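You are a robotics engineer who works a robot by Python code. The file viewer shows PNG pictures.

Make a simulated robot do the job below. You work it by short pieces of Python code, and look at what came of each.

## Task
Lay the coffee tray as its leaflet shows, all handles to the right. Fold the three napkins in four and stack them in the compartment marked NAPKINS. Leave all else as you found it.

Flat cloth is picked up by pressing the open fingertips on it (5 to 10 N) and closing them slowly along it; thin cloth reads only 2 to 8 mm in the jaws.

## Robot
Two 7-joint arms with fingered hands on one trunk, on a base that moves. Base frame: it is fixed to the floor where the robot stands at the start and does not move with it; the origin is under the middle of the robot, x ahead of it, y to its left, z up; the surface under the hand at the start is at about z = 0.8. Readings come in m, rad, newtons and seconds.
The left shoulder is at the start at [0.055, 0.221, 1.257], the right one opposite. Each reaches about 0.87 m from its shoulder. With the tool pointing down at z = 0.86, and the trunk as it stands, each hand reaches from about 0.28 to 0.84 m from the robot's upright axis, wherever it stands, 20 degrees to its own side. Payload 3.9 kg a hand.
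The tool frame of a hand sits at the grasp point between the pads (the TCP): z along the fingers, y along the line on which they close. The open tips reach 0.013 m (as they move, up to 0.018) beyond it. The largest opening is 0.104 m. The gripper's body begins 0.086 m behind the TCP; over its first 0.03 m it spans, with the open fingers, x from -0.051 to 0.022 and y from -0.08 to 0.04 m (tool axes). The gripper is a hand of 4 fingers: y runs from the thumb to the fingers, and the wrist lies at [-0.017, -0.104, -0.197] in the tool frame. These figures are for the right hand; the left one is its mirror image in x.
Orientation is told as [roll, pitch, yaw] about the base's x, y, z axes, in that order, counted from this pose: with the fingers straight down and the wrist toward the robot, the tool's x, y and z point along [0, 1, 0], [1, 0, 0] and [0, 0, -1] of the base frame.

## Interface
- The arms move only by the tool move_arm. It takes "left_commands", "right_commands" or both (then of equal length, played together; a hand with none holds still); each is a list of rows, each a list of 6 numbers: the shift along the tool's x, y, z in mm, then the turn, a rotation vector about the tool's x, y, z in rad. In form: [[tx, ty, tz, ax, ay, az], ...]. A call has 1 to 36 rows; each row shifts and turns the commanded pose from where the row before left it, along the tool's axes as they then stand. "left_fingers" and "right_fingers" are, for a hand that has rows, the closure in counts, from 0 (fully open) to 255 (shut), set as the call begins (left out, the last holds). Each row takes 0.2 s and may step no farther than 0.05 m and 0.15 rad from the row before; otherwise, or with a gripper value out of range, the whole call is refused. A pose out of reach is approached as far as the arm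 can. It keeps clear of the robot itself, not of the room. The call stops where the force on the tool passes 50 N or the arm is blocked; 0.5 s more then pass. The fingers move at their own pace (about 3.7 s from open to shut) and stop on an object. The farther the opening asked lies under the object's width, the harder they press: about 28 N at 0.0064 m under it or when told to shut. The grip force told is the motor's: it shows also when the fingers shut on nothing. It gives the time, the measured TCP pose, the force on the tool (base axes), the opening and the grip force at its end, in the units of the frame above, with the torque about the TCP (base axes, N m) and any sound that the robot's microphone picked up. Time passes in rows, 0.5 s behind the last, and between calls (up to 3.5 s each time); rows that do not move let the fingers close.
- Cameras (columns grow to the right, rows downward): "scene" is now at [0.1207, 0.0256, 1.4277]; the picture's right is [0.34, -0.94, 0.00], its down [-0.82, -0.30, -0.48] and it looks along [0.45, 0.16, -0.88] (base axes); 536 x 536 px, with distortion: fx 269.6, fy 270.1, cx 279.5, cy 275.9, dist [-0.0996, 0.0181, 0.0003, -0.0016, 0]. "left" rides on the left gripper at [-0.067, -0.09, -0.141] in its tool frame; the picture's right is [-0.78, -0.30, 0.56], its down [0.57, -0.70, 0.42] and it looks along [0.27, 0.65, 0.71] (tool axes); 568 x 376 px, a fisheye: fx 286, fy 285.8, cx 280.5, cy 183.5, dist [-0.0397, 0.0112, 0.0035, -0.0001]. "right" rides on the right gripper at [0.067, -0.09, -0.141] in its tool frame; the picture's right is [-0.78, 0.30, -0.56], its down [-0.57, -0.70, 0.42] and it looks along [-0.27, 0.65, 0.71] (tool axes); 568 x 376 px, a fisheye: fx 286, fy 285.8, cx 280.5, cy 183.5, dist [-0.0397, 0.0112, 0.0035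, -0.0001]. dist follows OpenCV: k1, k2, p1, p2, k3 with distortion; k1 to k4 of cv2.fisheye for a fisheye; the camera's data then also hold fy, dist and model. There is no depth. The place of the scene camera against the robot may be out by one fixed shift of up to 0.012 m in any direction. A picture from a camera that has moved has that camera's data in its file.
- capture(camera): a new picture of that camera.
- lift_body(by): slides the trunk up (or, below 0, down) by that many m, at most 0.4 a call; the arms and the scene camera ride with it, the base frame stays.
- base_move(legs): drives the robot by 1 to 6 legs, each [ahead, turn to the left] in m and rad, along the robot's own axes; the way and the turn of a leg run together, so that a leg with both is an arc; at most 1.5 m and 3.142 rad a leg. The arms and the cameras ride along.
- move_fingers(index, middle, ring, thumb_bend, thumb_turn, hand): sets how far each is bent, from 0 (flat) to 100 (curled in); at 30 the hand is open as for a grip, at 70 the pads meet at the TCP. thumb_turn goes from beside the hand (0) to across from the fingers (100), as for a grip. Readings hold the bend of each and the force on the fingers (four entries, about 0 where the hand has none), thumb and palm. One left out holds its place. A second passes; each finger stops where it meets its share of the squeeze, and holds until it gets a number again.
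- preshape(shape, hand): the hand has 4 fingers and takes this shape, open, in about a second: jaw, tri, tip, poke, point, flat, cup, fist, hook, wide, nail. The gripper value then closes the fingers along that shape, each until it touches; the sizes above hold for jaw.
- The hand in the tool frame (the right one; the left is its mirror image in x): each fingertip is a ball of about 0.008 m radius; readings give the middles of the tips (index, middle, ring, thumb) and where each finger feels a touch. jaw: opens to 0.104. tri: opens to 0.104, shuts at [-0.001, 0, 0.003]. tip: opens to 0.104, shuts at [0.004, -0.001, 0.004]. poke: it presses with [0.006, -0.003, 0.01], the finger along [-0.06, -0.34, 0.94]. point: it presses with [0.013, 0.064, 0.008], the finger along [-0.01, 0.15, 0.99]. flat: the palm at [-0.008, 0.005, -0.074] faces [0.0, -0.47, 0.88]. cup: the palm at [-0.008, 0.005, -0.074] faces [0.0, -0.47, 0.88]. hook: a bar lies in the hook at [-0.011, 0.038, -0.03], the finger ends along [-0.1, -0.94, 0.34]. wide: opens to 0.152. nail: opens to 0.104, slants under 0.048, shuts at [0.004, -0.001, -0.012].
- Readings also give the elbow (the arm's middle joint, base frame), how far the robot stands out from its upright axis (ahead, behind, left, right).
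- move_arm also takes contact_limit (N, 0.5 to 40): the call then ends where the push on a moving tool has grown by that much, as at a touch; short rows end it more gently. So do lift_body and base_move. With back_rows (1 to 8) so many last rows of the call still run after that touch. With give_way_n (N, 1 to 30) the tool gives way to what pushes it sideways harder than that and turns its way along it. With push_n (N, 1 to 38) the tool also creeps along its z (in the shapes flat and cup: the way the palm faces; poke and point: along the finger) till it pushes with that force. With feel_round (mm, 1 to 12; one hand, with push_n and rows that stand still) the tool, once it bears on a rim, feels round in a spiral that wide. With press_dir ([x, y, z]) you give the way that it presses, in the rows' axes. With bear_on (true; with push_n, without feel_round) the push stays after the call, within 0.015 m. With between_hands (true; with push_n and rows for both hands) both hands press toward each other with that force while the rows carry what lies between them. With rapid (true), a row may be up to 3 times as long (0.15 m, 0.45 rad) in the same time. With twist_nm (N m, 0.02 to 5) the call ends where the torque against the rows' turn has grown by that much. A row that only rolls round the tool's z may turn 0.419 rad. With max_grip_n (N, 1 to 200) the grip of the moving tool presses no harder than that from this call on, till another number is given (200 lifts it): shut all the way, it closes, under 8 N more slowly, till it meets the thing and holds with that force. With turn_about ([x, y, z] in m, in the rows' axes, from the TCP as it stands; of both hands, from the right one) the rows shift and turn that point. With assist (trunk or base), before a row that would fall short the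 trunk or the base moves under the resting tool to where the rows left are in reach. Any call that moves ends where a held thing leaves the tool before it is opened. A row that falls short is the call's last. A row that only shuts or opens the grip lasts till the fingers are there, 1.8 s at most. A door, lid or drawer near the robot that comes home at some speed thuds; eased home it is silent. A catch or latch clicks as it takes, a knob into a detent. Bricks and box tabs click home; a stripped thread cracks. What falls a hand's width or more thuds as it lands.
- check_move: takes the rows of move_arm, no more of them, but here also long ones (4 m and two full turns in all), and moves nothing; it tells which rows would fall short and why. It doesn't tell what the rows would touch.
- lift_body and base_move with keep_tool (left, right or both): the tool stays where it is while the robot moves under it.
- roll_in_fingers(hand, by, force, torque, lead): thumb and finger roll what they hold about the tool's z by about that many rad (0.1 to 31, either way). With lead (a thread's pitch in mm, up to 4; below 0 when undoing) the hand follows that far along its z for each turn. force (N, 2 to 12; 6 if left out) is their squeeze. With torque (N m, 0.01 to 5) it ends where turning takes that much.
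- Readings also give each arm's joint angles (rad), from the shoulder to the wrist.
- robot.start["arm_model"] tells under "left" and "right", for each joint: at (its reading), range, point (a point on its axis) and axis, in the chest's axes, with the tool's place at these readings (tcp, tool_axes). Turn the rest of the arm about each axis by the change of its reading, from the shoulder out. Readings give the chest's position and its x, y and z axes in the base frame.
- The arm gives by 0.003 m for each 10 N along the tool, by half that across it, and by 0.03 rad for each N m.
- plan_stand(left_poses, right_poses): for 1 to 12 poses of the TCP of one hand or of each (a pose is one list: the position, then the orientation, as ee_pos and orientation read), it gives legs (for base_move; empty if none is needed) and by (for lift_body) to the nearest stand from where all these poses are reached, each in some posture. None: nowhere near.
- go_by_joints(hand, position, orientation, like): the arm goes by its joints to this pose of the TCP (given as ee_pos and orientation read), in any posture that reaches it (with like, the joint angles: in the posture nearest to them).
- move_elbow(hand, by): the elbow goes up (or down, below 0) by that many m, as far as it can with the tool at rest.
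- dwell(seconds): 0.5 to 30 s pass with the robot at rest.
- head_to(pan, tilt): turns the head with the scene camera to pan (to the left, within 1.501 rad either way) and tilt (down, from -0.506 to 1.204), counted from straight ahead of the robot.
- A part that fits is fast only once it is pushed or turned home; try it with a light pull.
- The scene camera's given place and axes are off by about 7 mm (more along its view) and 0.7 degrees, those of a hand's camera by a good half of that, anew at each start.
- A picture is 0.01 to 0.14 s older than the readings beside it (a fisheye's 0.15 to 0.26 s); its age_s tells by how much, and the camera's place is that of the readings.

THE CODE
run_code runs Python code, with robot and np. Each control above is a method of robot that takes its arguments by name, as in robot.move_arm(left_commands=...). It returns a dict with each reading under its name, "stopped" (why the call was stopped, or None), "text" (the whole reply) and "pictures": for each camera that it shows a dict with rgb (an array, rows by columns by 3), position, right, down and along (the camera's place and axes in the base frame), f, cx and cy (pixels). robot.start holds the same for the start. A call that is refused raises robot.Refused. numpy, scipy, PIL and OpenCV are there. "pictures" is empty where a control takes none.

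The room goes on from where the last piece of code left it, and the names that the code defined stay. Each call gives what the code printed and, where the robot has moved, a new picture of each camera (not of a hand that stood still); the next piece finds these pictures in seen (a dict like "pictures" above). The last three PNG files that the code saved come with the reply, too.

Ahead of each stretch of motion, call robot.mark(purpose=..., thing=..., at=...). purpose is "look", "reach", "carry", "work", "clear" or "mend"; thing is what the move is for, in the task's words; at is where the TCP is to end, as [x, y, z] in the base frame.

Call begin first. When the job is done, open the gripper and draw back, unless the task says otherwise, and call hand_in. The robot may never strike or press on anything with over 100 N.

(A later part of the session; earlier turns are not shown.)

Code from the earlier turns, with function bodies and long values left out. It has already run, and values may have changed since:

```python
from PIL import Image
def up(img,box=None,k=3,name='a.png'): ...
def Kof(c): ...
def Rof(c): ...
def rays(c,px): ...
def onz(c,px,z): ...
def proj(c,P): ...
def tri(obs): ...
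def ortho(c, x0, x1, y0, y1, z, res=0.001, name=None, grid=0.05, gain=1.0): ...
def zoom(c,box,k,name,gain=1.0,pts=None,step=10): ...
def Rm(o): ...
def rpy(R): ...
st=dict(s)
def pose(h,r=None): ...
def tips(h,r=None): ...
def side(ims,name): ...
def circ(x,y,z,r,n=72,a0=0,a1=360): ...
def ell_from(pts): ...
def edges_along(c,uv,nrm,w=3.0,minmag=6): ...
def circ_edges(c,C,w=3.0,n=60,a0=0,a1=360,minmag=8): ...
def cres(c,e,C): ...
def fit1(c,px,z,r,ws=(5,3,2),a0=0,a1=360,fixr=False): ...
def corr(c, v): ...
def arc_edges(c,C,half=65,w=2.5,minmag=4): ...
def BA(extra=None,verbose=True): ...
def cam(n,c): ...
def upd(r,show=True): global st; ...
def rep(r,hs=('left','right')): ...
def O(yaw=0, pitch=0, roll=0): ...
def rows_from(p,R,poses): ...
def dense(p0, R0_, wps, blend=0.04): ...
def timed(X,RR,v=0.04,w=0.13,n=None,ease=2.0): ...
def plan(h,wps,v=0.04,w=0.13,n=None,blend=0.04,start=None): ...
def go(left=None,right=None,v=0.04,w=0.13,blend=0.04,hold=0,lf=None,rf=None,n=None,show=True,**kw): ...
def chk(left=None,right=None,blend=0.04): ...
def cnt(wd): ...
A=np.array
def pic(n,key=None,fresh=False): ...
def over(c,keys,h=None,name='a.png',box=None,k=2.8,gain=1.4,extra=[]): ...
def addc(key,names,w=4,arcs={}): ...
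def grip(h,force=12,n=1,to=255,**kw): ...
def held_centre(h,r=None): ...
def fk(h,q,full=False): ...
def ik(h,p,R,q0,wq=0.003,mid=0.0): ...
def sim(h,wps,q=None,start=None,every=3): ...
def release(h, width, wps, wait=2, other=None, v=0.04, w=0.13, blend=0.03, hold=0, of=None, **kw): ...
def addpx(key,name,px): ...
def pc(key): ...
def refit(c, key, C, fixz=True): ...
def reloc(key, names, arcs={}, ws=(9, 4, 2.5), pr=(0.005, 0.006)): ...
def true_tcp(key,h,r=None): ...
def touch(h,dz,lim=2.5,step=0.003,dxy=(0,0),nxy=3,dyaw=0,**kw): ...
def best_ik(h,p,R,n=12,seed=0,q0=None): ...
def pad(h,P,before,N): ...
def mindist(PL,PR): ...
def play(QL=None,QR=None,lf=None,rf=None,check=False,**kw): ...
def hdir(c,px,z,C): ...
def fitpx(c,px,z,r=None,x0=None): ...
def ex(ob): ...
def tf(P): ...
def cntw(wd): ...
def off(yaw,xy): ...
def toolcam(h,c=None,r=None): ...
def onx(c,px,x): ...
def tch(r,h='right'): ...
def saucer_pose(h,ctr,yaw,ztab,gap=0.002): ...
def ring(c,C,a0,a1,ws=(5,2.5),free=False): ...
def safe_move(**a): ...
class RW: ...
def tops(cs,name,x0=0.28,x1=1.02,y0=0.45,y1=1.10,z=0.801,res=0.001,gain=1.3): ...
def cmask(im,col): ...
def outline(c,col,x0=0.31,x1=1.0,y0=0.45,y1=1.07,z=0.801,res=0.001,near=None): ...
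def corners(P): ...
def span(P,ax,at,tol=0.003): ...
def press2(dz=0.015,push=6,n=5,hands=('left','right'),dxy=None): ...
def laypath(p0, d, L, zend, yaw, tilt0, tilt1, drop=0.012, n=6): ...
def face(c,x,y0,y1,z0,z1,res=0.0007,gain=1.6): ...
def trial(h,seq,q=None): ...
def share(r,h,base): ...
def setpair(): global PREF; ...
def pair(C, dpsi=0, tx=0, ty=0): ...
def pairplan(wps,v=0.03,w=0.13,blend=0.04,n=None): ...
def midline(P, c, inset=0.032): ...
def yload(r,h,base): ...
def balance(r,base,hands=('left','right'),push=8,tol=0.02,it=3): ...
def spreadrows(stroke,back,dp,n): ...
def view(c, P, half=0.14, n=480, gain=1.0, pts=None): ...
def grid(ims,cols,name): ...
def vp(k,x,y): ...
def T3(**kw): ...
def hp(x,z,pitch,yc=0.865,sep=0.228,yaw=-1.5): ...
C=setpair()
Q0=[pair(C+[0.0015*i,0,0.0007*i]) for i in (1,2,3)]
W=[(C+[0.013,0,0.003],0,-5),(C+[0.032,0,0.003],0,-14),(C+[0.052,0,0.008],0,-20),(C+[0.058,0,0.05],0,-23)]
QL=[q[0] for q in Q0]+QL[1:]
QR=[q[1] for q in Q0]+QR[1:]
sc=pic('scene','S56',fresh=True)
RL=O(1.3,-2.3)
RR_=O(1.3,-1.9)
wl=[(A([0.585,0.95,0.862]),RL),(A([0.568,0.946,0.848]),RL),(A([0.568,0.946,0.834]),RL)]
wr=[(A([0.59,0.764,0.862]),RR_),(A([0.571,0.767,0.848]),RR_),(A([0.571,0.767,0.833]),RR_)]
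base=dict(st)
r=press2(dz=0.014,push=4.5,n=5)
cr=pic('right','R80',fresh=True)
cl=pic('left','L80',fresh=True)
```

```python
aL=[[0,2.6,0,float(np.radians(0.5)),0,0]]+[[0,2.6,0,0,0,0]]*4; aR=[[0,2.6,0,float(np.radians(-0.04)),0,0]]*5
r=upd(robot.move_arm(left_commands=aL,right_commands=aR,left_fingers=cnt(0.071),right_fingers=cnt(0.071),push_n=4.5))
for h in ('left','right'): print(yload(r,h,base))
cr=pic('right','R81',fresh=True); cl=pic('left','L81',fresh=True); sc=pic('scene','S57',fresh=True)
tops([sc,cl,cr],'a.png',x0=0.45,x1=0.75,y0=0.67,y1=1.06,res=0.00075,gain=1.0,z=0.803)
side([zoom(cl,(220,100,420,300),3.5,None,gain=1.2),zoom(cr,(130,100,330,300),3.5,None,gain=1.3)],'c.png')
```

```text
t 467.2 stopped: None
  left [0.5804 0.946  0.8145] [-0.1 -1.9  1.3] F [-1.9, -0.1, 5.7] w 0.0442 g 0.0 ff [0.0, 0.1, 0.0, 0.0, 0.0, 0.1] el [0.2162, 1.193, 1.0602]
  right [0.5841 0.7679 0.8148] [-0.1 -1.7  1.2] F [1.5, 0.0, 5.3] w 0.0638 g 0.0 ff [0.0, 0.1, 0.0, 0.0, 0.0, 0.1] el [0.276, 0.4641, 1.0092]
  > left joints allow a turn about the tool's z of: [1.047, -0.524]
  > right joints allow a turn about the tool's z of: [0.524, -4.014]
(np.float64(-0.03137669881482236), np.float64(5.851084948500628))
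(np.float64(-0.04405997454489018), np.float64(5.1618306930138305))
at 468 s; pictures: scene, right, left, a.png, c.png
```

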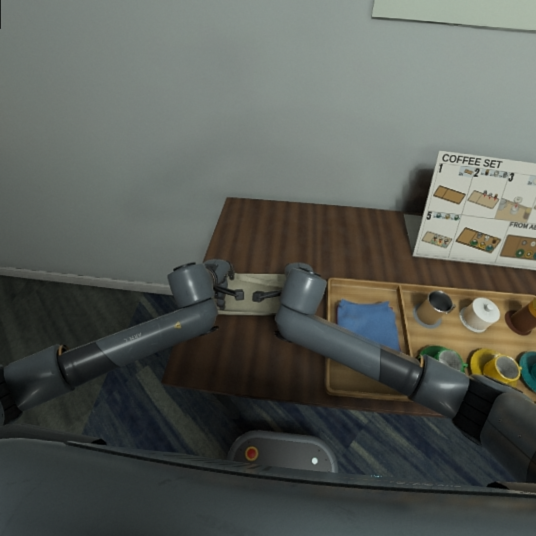

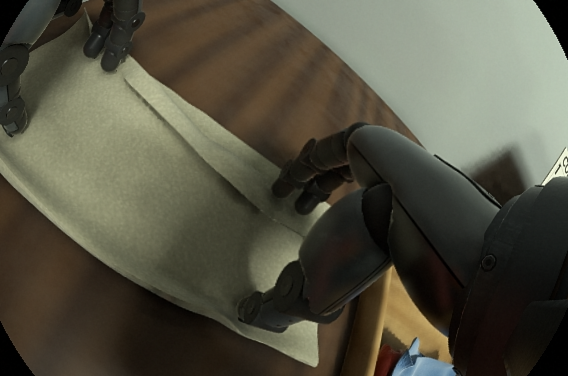

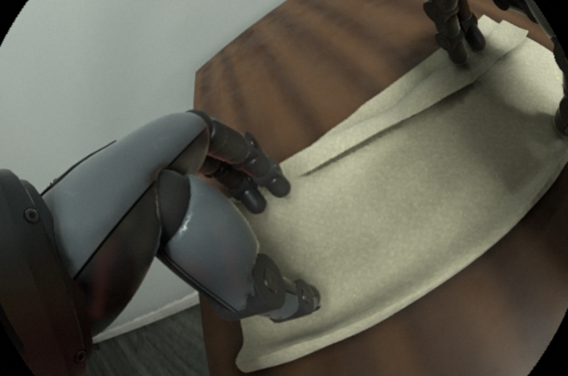

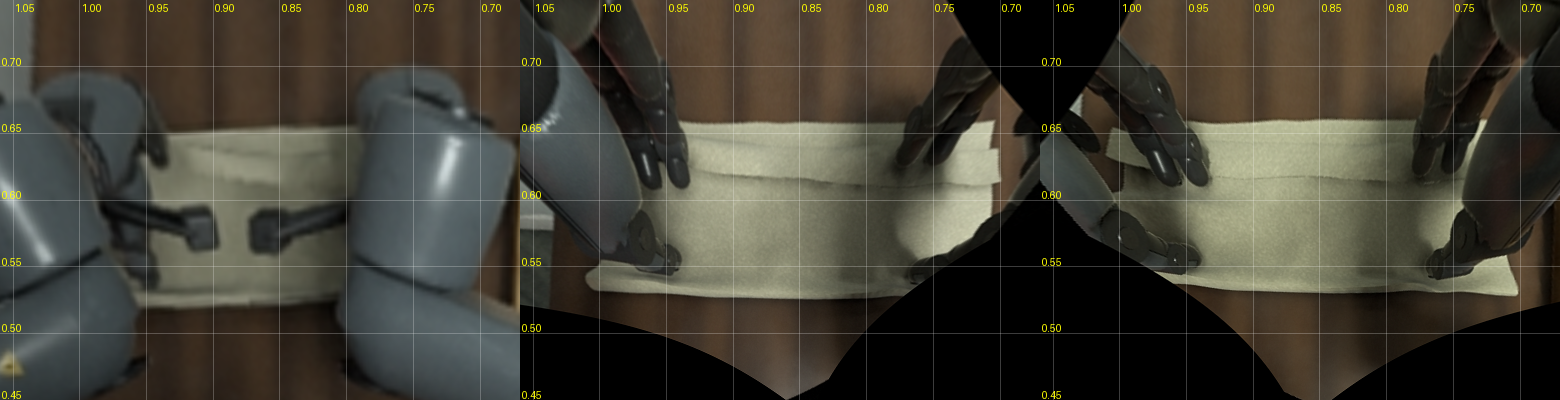

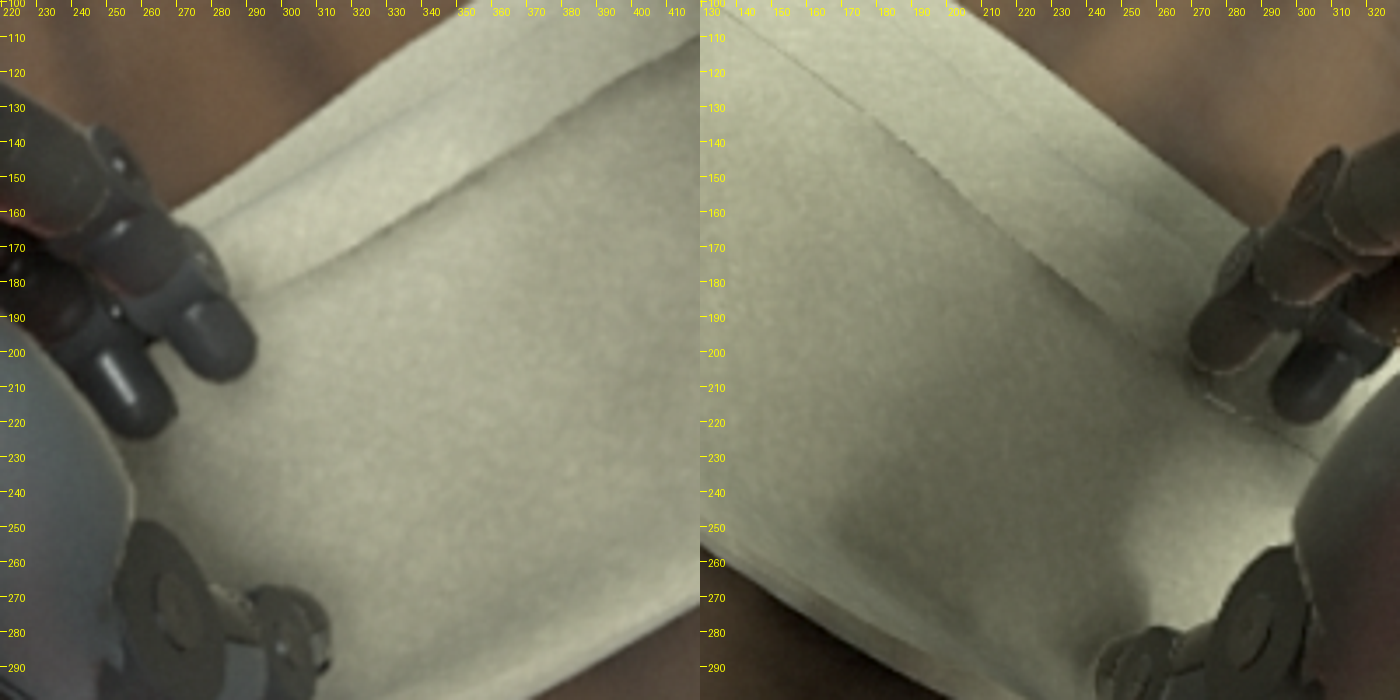

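```python
import inspect
pic('scene','S58',fresh=True); pic('left','L82',fresh=True); pic('right','R82',fresh=True)
Image.fromarray(pc('S58')['rgb']).resize((1072,1072),Image.LANCZOS).save('a.png')
side([Image.fromarray(pc('L82')['rgb']).resize((852,564),Image.LANCZOS),Image.fromarray(pc('R82')['rgb']).resize((852,564),Image.LANCZOS)],'b.png')
tops([pc('S58'),pc('L82'),pc('R82')],'c.png',0.46,0.74,0.66,1.06,0.803,0.0007,1.0)
```

```text
at 469 s; pictures: a.png, b.png, c.png
```

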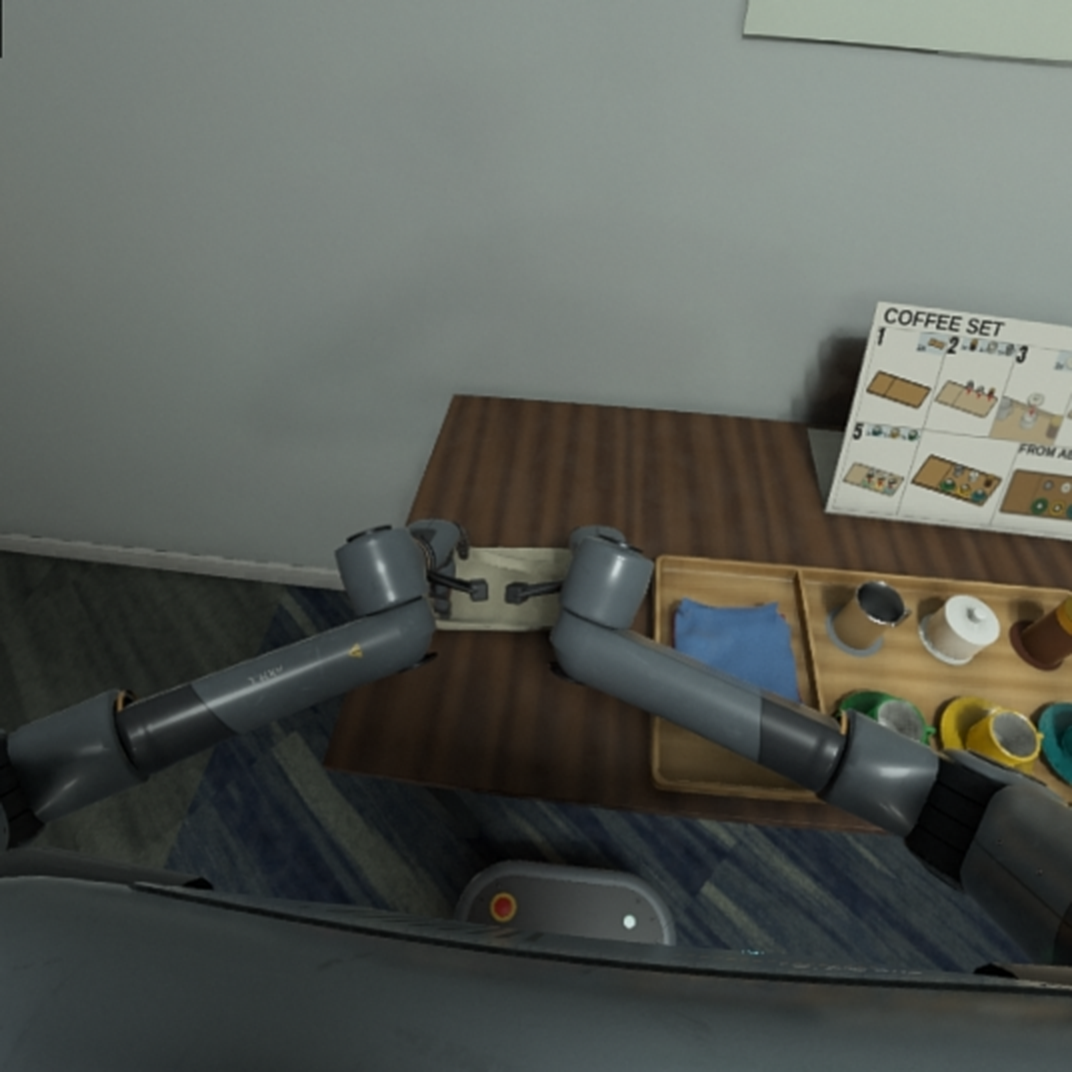

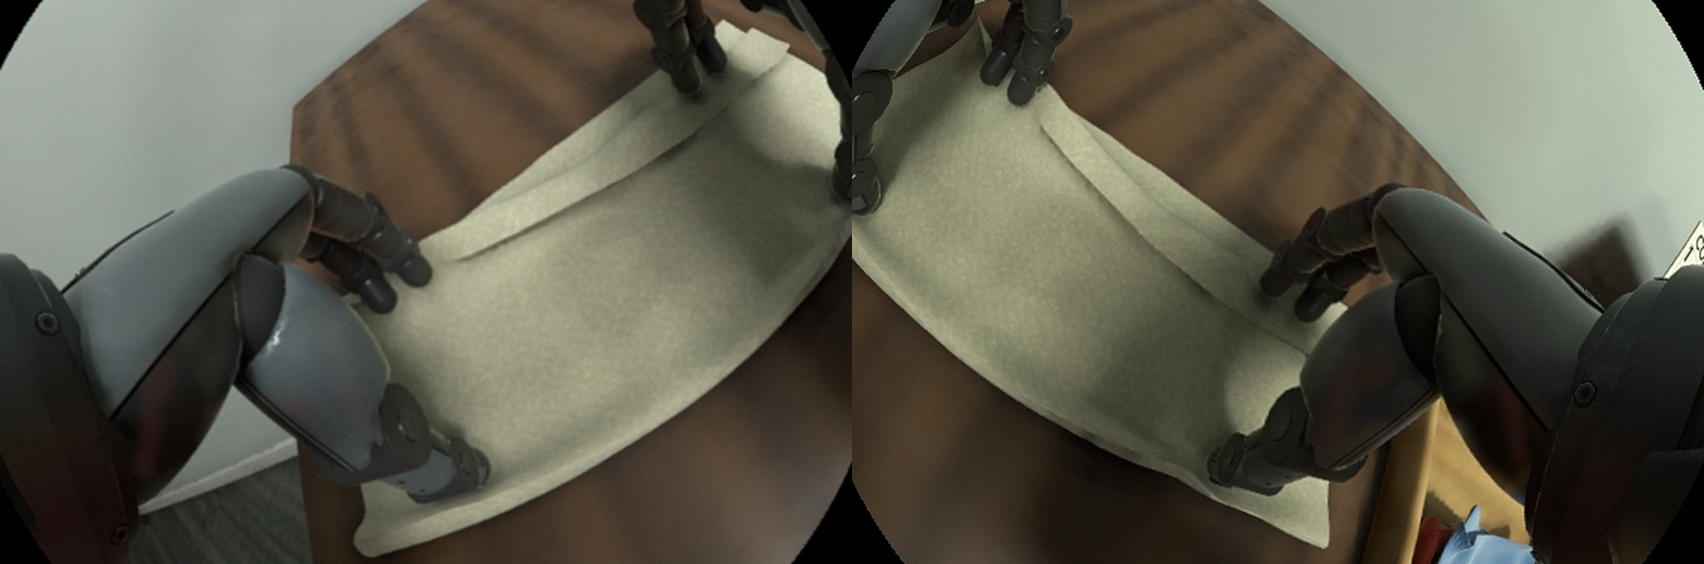

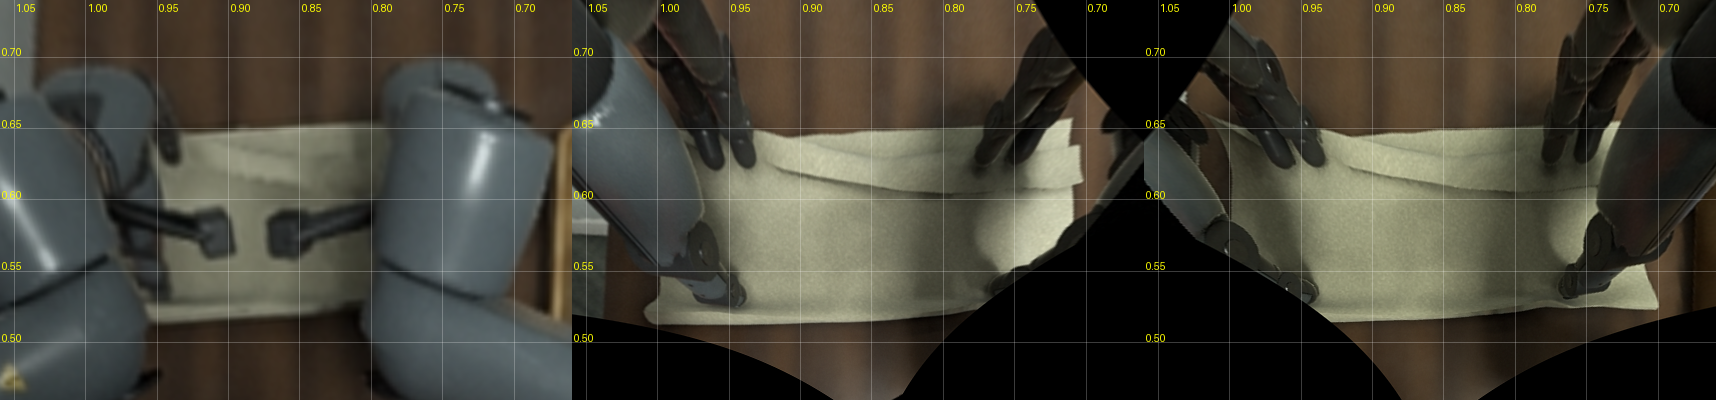

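```python
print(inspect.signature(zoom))
a,_=view(pc('L82'),A([0.63,0.93,0.806]),half=0.06,n=640,gain=1.2)
b,_=view(pc('R82'),A([0.63,0.95,0.806]),half=0.07,n=640,gain=1.2)
side([a,b],'a.png')
a,_=view(pc('L82'),A([0.62,0.76,0.806]),half=0.07,n=640,gain=1.0)
b,_=view(pc('R82'),A([0.62,0.79,0.806]),half=0.06,n=640,gain=1.2)
side([a,b],'b.png')
print({k:st[k] for k in st if 'finger' in k or 'bend' in k or 'force' in k or 'width' in k})
```

```text
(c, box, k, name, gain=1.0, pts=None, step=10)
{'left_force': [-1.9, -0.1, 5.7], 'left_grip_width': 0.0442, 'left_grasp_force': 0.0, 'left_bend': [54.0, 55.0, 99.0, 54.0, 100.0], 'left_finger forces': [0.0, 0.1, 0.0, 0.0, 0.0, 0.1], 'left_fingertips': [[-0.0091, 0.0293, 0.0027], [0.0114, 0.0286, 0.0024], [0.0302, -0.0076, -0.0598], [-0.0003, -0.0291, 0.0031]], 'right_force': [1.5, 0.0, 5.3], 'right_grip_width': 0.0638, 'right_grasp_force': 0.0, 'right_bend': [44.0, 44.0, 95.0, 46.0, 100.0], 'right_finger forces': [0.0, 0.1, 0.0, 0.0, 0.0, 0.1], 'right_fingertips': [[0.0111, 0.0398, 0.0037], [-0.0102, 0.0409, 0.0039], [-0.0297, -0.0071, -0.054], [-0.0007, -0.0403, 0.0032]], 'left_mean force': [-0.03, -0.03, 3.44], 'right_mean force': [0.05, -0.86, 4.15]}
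at 469 s; pictures: a.png, b.png
```

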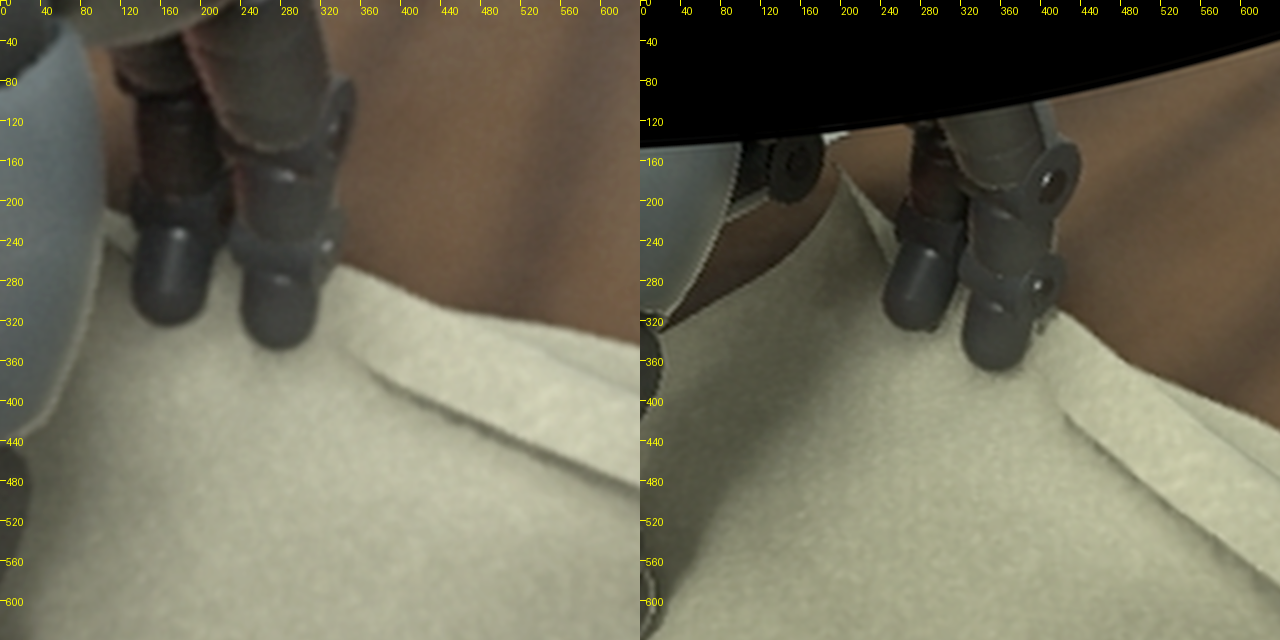

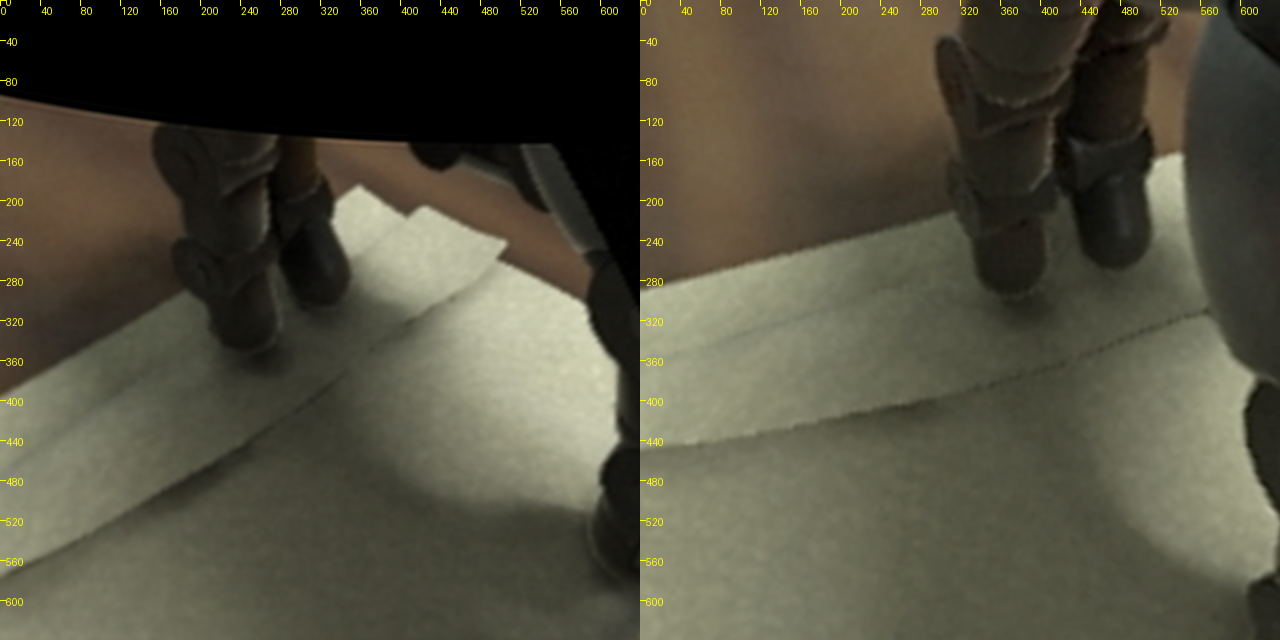

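```python
robot.mark(purpose='mend',thing='beige napkin',at=[0.545,0.857,0.836])
pl,Rl=pose('left'); pr,Rr=pose('right')
L=[(pl+[0,0,0.024],Rl),(A([0.540,0.965,0.838]),O(2.5,-0.7))]
R_=[(pr+[0,0,0.024],Rr),(A([0.550,0.749,0.838]),O(2.5,-0.1))]
r=go(left=L,right=R_,v=0.015,blend=0.012,lf=cnt(0.052),rf=cnt(0.052))
```

```text
t 470.5 stopped: None
  left [0.5407 0.9653 0.8356] [-0.1 -1.   2.6] F [-0.4, 0.1, 0.0] w 0.0507 g 0.1 ff [0.1, 0.0, 0.0, 0.1, 0.0, 0.0] el [0.1838, 1.216, 1.079]
  right [0.5497 0.7479 0.8347] [ 0.  -0.5  2.5] F [0.7, -0.1, 0.3] w 0.0512 g 0.0 ff [0.1, 0.0, 0.0, 0.0, 0.0, 0.1] el [0.2531, 0.437, 1.008]
  > left joints allow a turn about the tool's z of: [1.047, -0.873]
  > right joints allow a turn about the tool's z of: [0.873, -4.363]
at 470 s; pictures: scene, right, left
```

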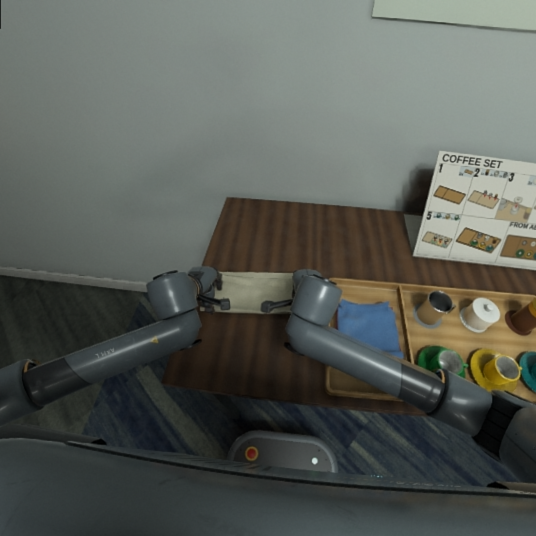

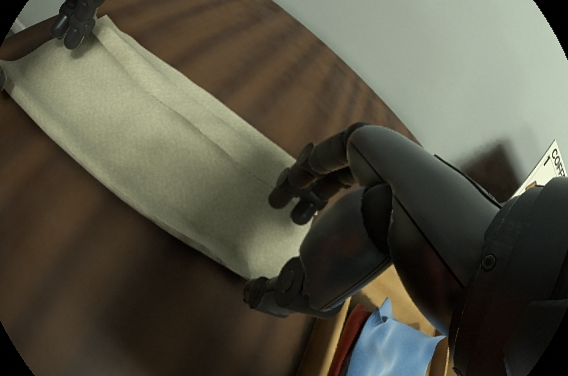

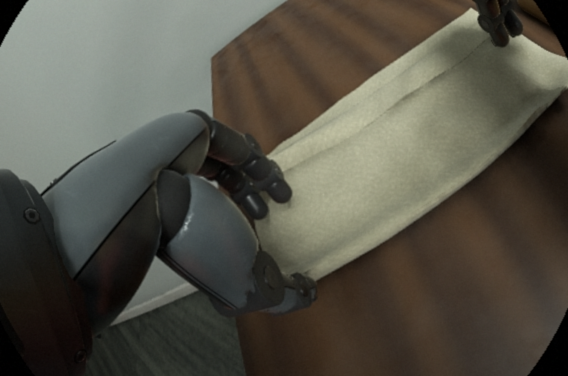

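```python
pic('scene','S59'); pic('left','L83'); pic('right','R83')
tops([pc('L83'),pc('R83')],'c.png',0.46,0.70,0.66,1.06,0.803,0.0005,1.1)
for h in('left','right'):
    p,R=pose(h); print(h,[np.round(p+R@A(t),4) for t in st[h+'_fingertips']])
```

```text
left [array([0.5742, 0.957 , 0.832 ]), array([0.574 , 0.9775, 0.8325]), array([0.5314, 0.9946, 0.8893]), array([0.5072, 0.9638, 0.8327])]
right [array([0.5825, 0.7598, 0.8311]), array([0.5846, 0.7385, 0.8312]), array([0.5439, 0.7177, 0.8877]), array([0.5152, 0.7469, 0.831 ])]
at 470 s; pictures: c.png
```

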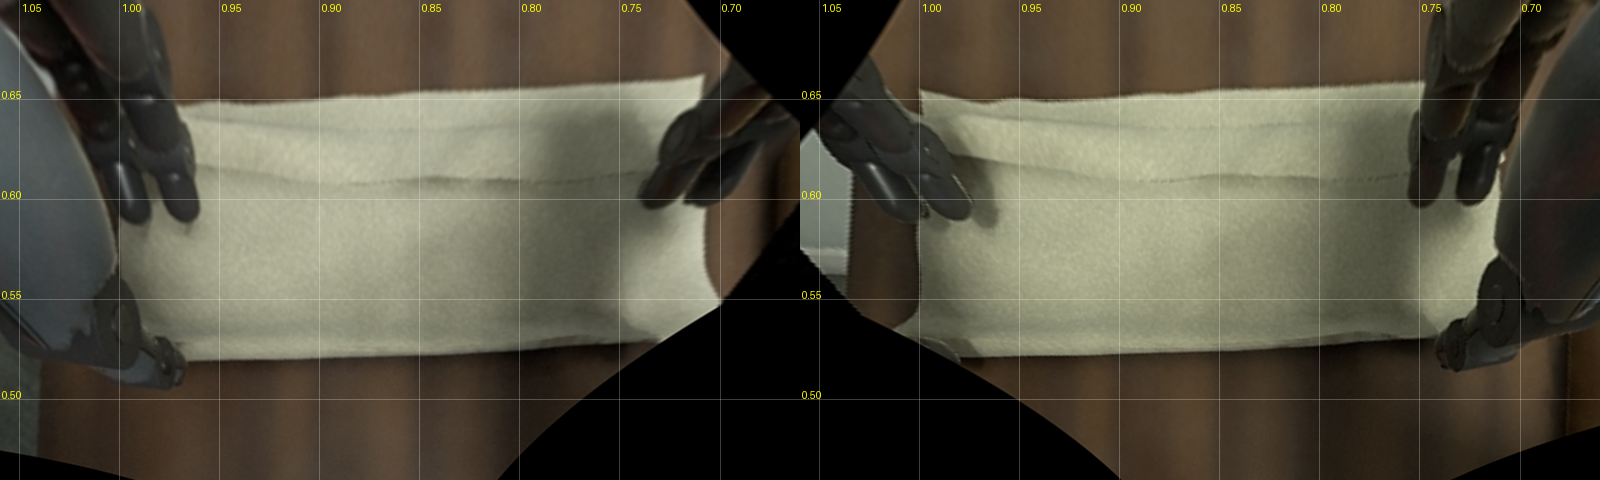

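```python
robot.mark(purpose='mend',thing='beige napkin',at=[0.55,0.857,0.814])
base=dict(st)
r=press2(dz=0.015,push=7,dxy={'left':(0.004,0.0),'right':(0.006,0.001)})
r,Y=balance(r,base,push=7,tol=0.024,it=2)
rep(r)
```

```text
t 472.2 stopped: None
  left [0.5457 0.9645 0.8135] [-0.1 -1.1  2.5] F [-0.5, 0.3, 7.4] w 0.0517 g 0.1 ff [0.1, 0.1, 0.0, 0.0, 5.4, 0.0] el [0.185, 1.2079, 1.0691]
  right [0.5559 0.7497 0.8137] [ 0.1 -0.6  2.6] F [0.7, -0.9, 5.9] w 0.0514 g 0.0 ff [0.1, 0.1, 0.1, 0.0, 2.9, 0.1] el [0.2531, 0.4432, 1.006]
  > left joints allow a turn about the tool's z of: [1.047, -0.873]
  > right joints allow a turn about the tool's z of: [0.873, -4.189]
   tips [[-0.0098, 0.033, 0.0042], [0.0107, 0.0338, 0.0037], [0.0296, -0.0071, -0.0539], [0.0005, -0.0345, 0.0032]] [50.0, 50.0, 95.0, 50.0, 100.0] ['left_touch: [-, -, -, [-0.0033, -0.0391, 0.0117]]']
   tips [[0.0104, 0.0333, 0.0039], [-0.0109, 0.0344, 0.0038], [-0.0299, -0.0066, -0.0531], [0.0005, -0.0345, 0.0034]] [50.0, 50.0, 95.0, 50.0, 100.0] ['right_touch: [-, -, -, [0.0033, -0.0394, 0.013]]']
{'left': (np.float64(-0.019), np.float64(7.4)), 'right': (np.float64(-0.0089), np.float64(5.6))}
t 472.2 stopped: None
  left [0.5457 0.9645 0.8135] [-0.1 -1.1  2.5] F [-0.5, 0.3, 7.4] w 0.0517 g 0.1 ff [0.1, 0.1, 0.0, 0.0, 5.4, 0.0] el [0.185, 1.2079, 1.0691]
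  right [0.5559 0.7497 0.8137] [ 0.1 -0.6  2.6] F [0.7, -0.9, 5.9] w 0.0514 g 0.0 ff [0.1, 0.1, 0.1, 0.0, 2.9, 0.1] el [0.2531, 0.4432, 1.006]
  > left joints allow a turn about the tool's z of: [1.047, -0.873]
  > right joints allow a turn about the tool's z of: [0.873, -4.189]
at 472 s; pictures: scene, right, left
```

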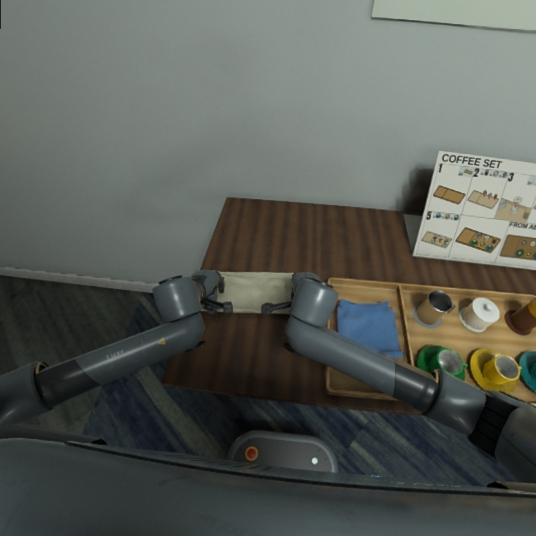

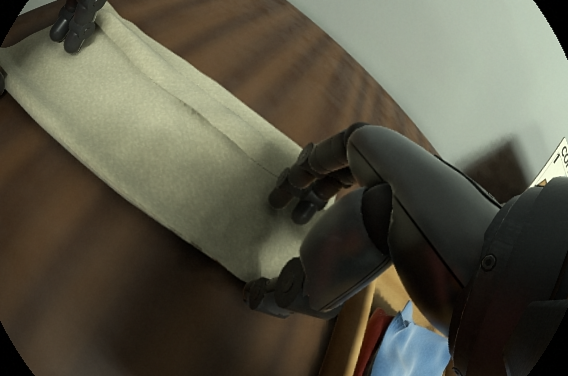

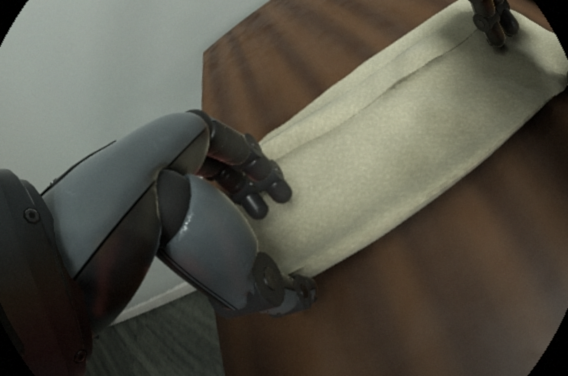

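```python
Z=[[0.]*6]
r=upd(robot.move_arm(left_commands=Z*5,right_commands=Z*5,left_fingers=cnt(0.026),right_fingers=cnt(0.026),push_n=7,max_grip_n=7))
def both(name='b.png',k=1.5):
    side([Image.fromarray(pic(h,fresh=True)['rgb']).resize((int(568*k),int(376*k)),Image.LANCZOS) for h in('left','right')],name)
both()
```

```text
t 474.9 stopped: None
  left [0.5459 0.9644 0.8133] [-0.2 -1.3  2.6] F [0.5, 0.0, 8.7] w 0.0193 g 0.6 ff [0.0, 0.1, 0.0, 0.1, 6.7, 0.0] el [0.1851, 1.208, 1.0682]
  right [0.5561 0.7509 0.8134] [ 0.2 -0.8  2.6] F [1.1, -0.1, 6.3] w 0.0193 g 0.9 ff [0.0, 0.0, 0.1, 0.0, 2.7, 0.1] el [0.2531, 0.4429, 1.005]
  > left joints allow a turn about the tool's z of: [1.047, -0.873]
  > right joints allow a turn about the tool's z of: [0.873, -4.189]
at 475 s; pictures: scene, right, left, b.png
```

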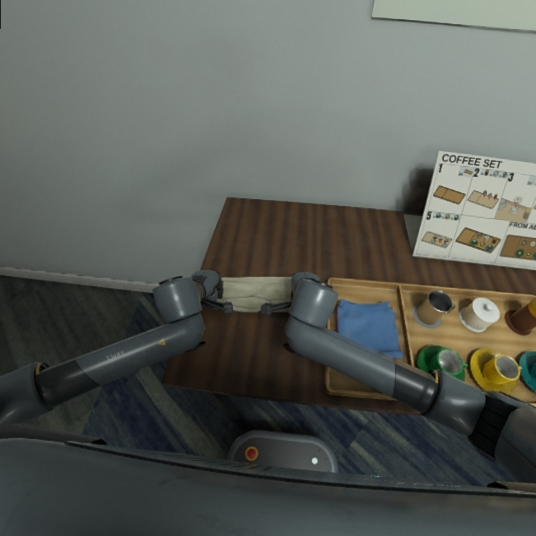

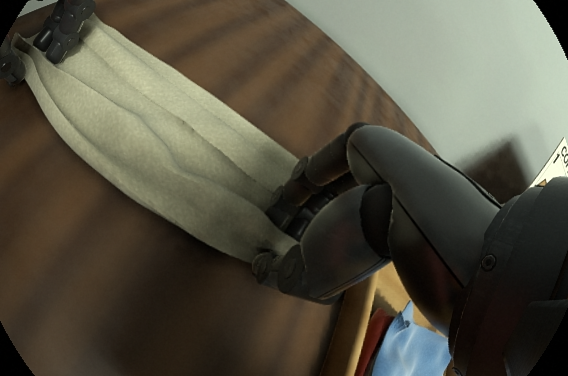

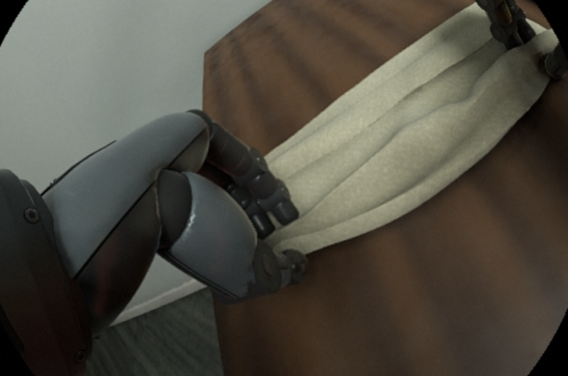

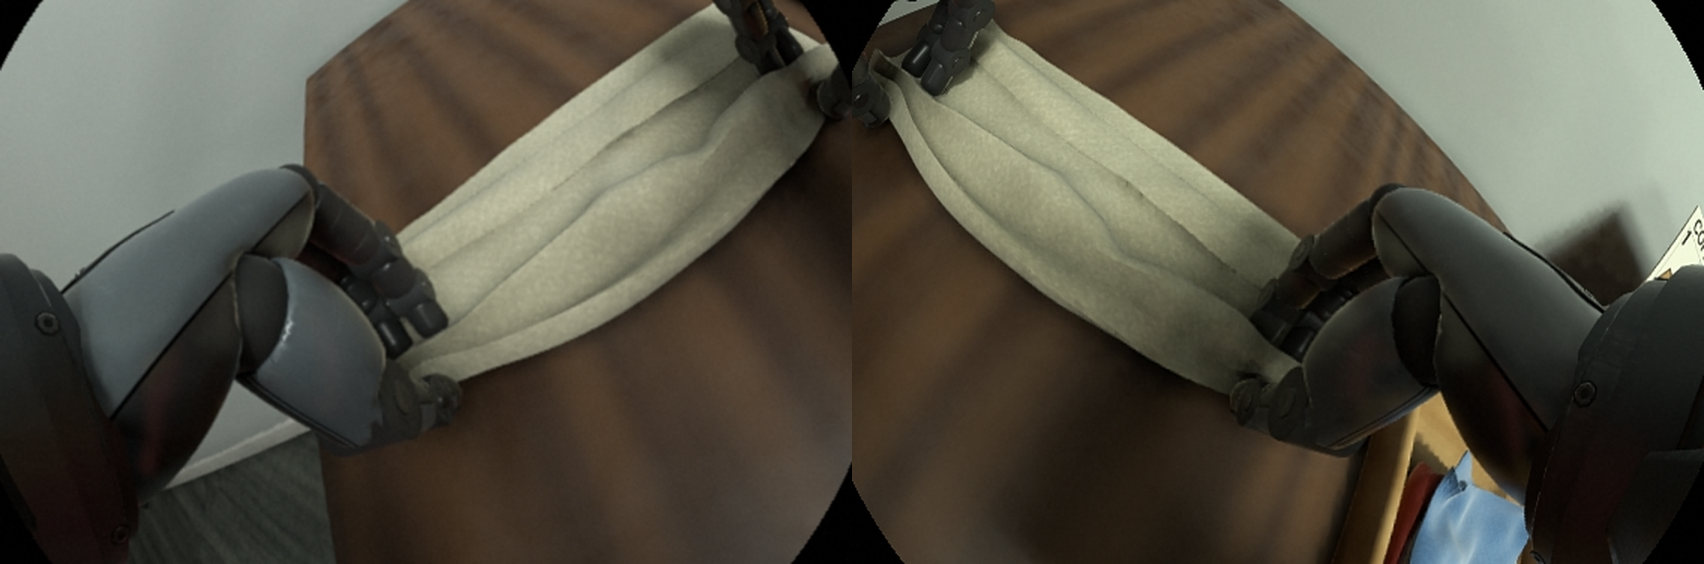

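```python
r=upd(robot.move_arm(left_commands=Z*5,right_commands=Z*5,left_fingers=255,right_fingers=255,push_n=6,max_grip_n=15))
C=setpair(); print(C)
if min(st['left_grip_width'],st['right_grip_width'])>0.003:
    robot.mark(purpose='mend',thing='beige napkin',at=[float(C[0]+0.07),float(C[1]),0.90])
    QL,QR=pairplan([(C+[0.004,0,0.035],0,0),(C+[0.03,0,0.07],0,0),(C+[0.07,0,0.085],0,0)],v=0.02,blend=0.03)
    print(len(QL)); r=play(QL,QR); both()
```

```text
t 476.6 stopped: None
  left [0.5457 0.9643 0.8131] [-0.2 -1.4  2.5] F [1.7, -0.6, 7.1] w 0.0072 g 15.1 ff [0.0, 0.0, 0.0, 0.0, 0.0, 0.0] el [0.184, 1.2079, 1.0681]
  right [0.5564 0.7509 0.813 ] [ 0.2 -0.9  2.6] F [-0.1, -0.4, 7.7] w 0.0065 g 15.2 ff [0.0, 0.1, 0.0, 0.1, 0.1, 0.1] el [0.2528, 0.4439, 1.0051]
  > left joints allow a turn about the tool's z of: [1.047, -0.873]
  > right joints allow a turn about the tool's z of: [0.873, -4.189]
[0.5511 0.8576 0.8131]
8
t 478.8 stopped: None
  left [0.6158 0.965  0.8937] [ 0.  -1.   2.6] F [-0.4, -0.5, -0.3] w 0.0013 g 15.1 ff [0.0, 0.1, 0.1, 0.1, 0.0, 0.1] el [0.243, 1.2061, 1.0871]
  right [0.6268 0.7494 0.8938] [ 0.  -0.4  2.6] F [0.1, -0.3, 0.2] w 0.0037 g 15.4 ff [0.1, 0.1, 0.1, 0.0, 0.0, 0.0] el [0.3071, 0.4601, 1.0321]
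  > left joints allow a turn about the tool's z of: [4.014, -0.873]
  > right joints allow a turn about the tool's z of: [0.873, -3.142]
at 479 s; pictures: scene, right, left, b.png
```

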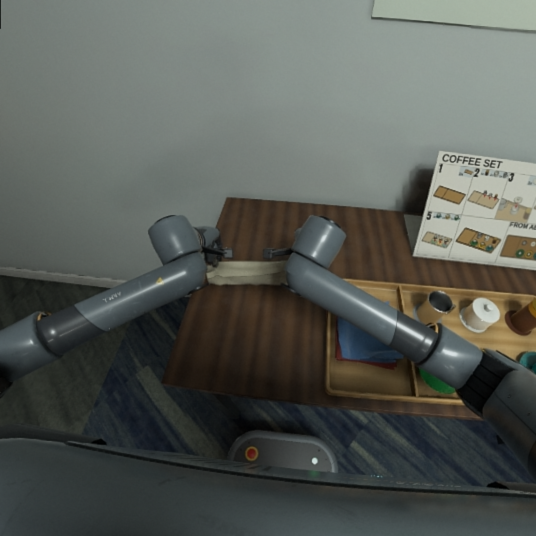

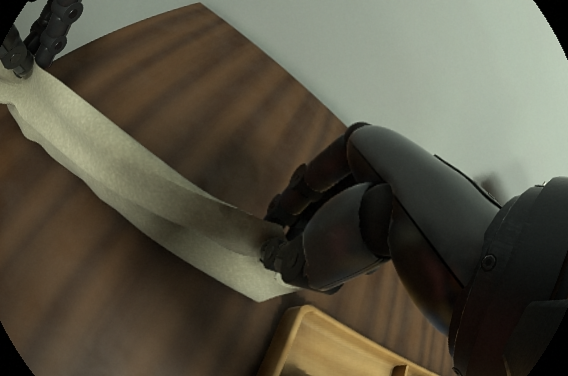

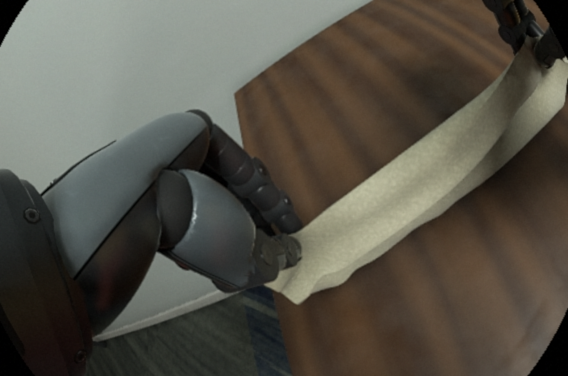

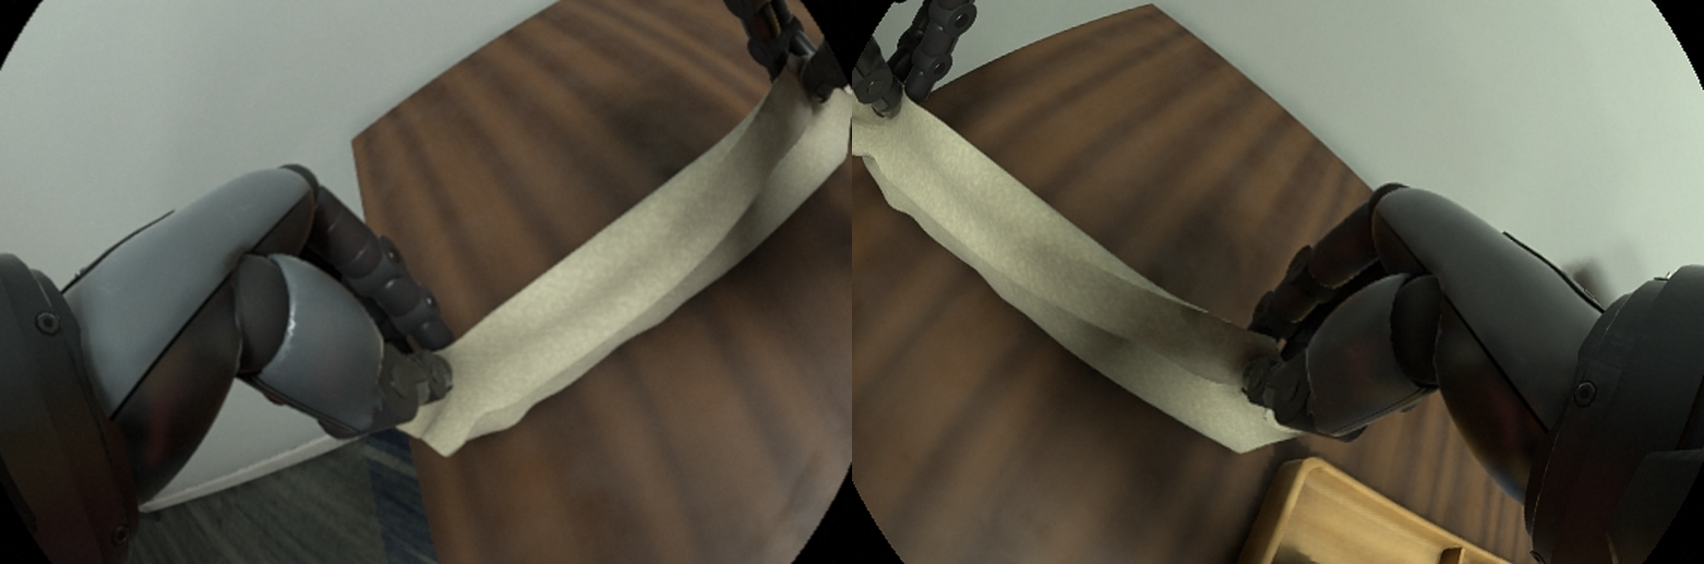

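```python
pic('scene','S60',fresh=True); pic('left','L84',fresh=True); pic('right','R84',fresh=True)
ims=[face(pc(k),0.618,0.68,1.03,0.78,0.93,res=0.0004,gain=1.2) for k in('L84','R84','S60')]
o=Image.new('RGB',(ims[0].width,ims[0].height*3))
for i,im in enumerate(ims): o.paste(im,(0,i*im.height))
o.save('a.png')
a,_=view(pc('L84'),A([0.615,0.95,0.87]),half=0.07,n=640,gain=1.1)
b,_=view(pc('R84'),A([0.625,0.77,0.87]),half=0.07,n=640,gain=1.3)
side([a,b],'b.png')
a,_=view(pc('R84'),A([0.615,0.94,0.87]),half=0.08,n=640,gain=1.1)
b,_=view(pc('L84'),A([0.625,0.77,0.87]),half=0.08,n=640,gain=1.3)
side([a,b],'c.png')
```

```text
at 479 s; pictures: a.png, b.png, c.png
```

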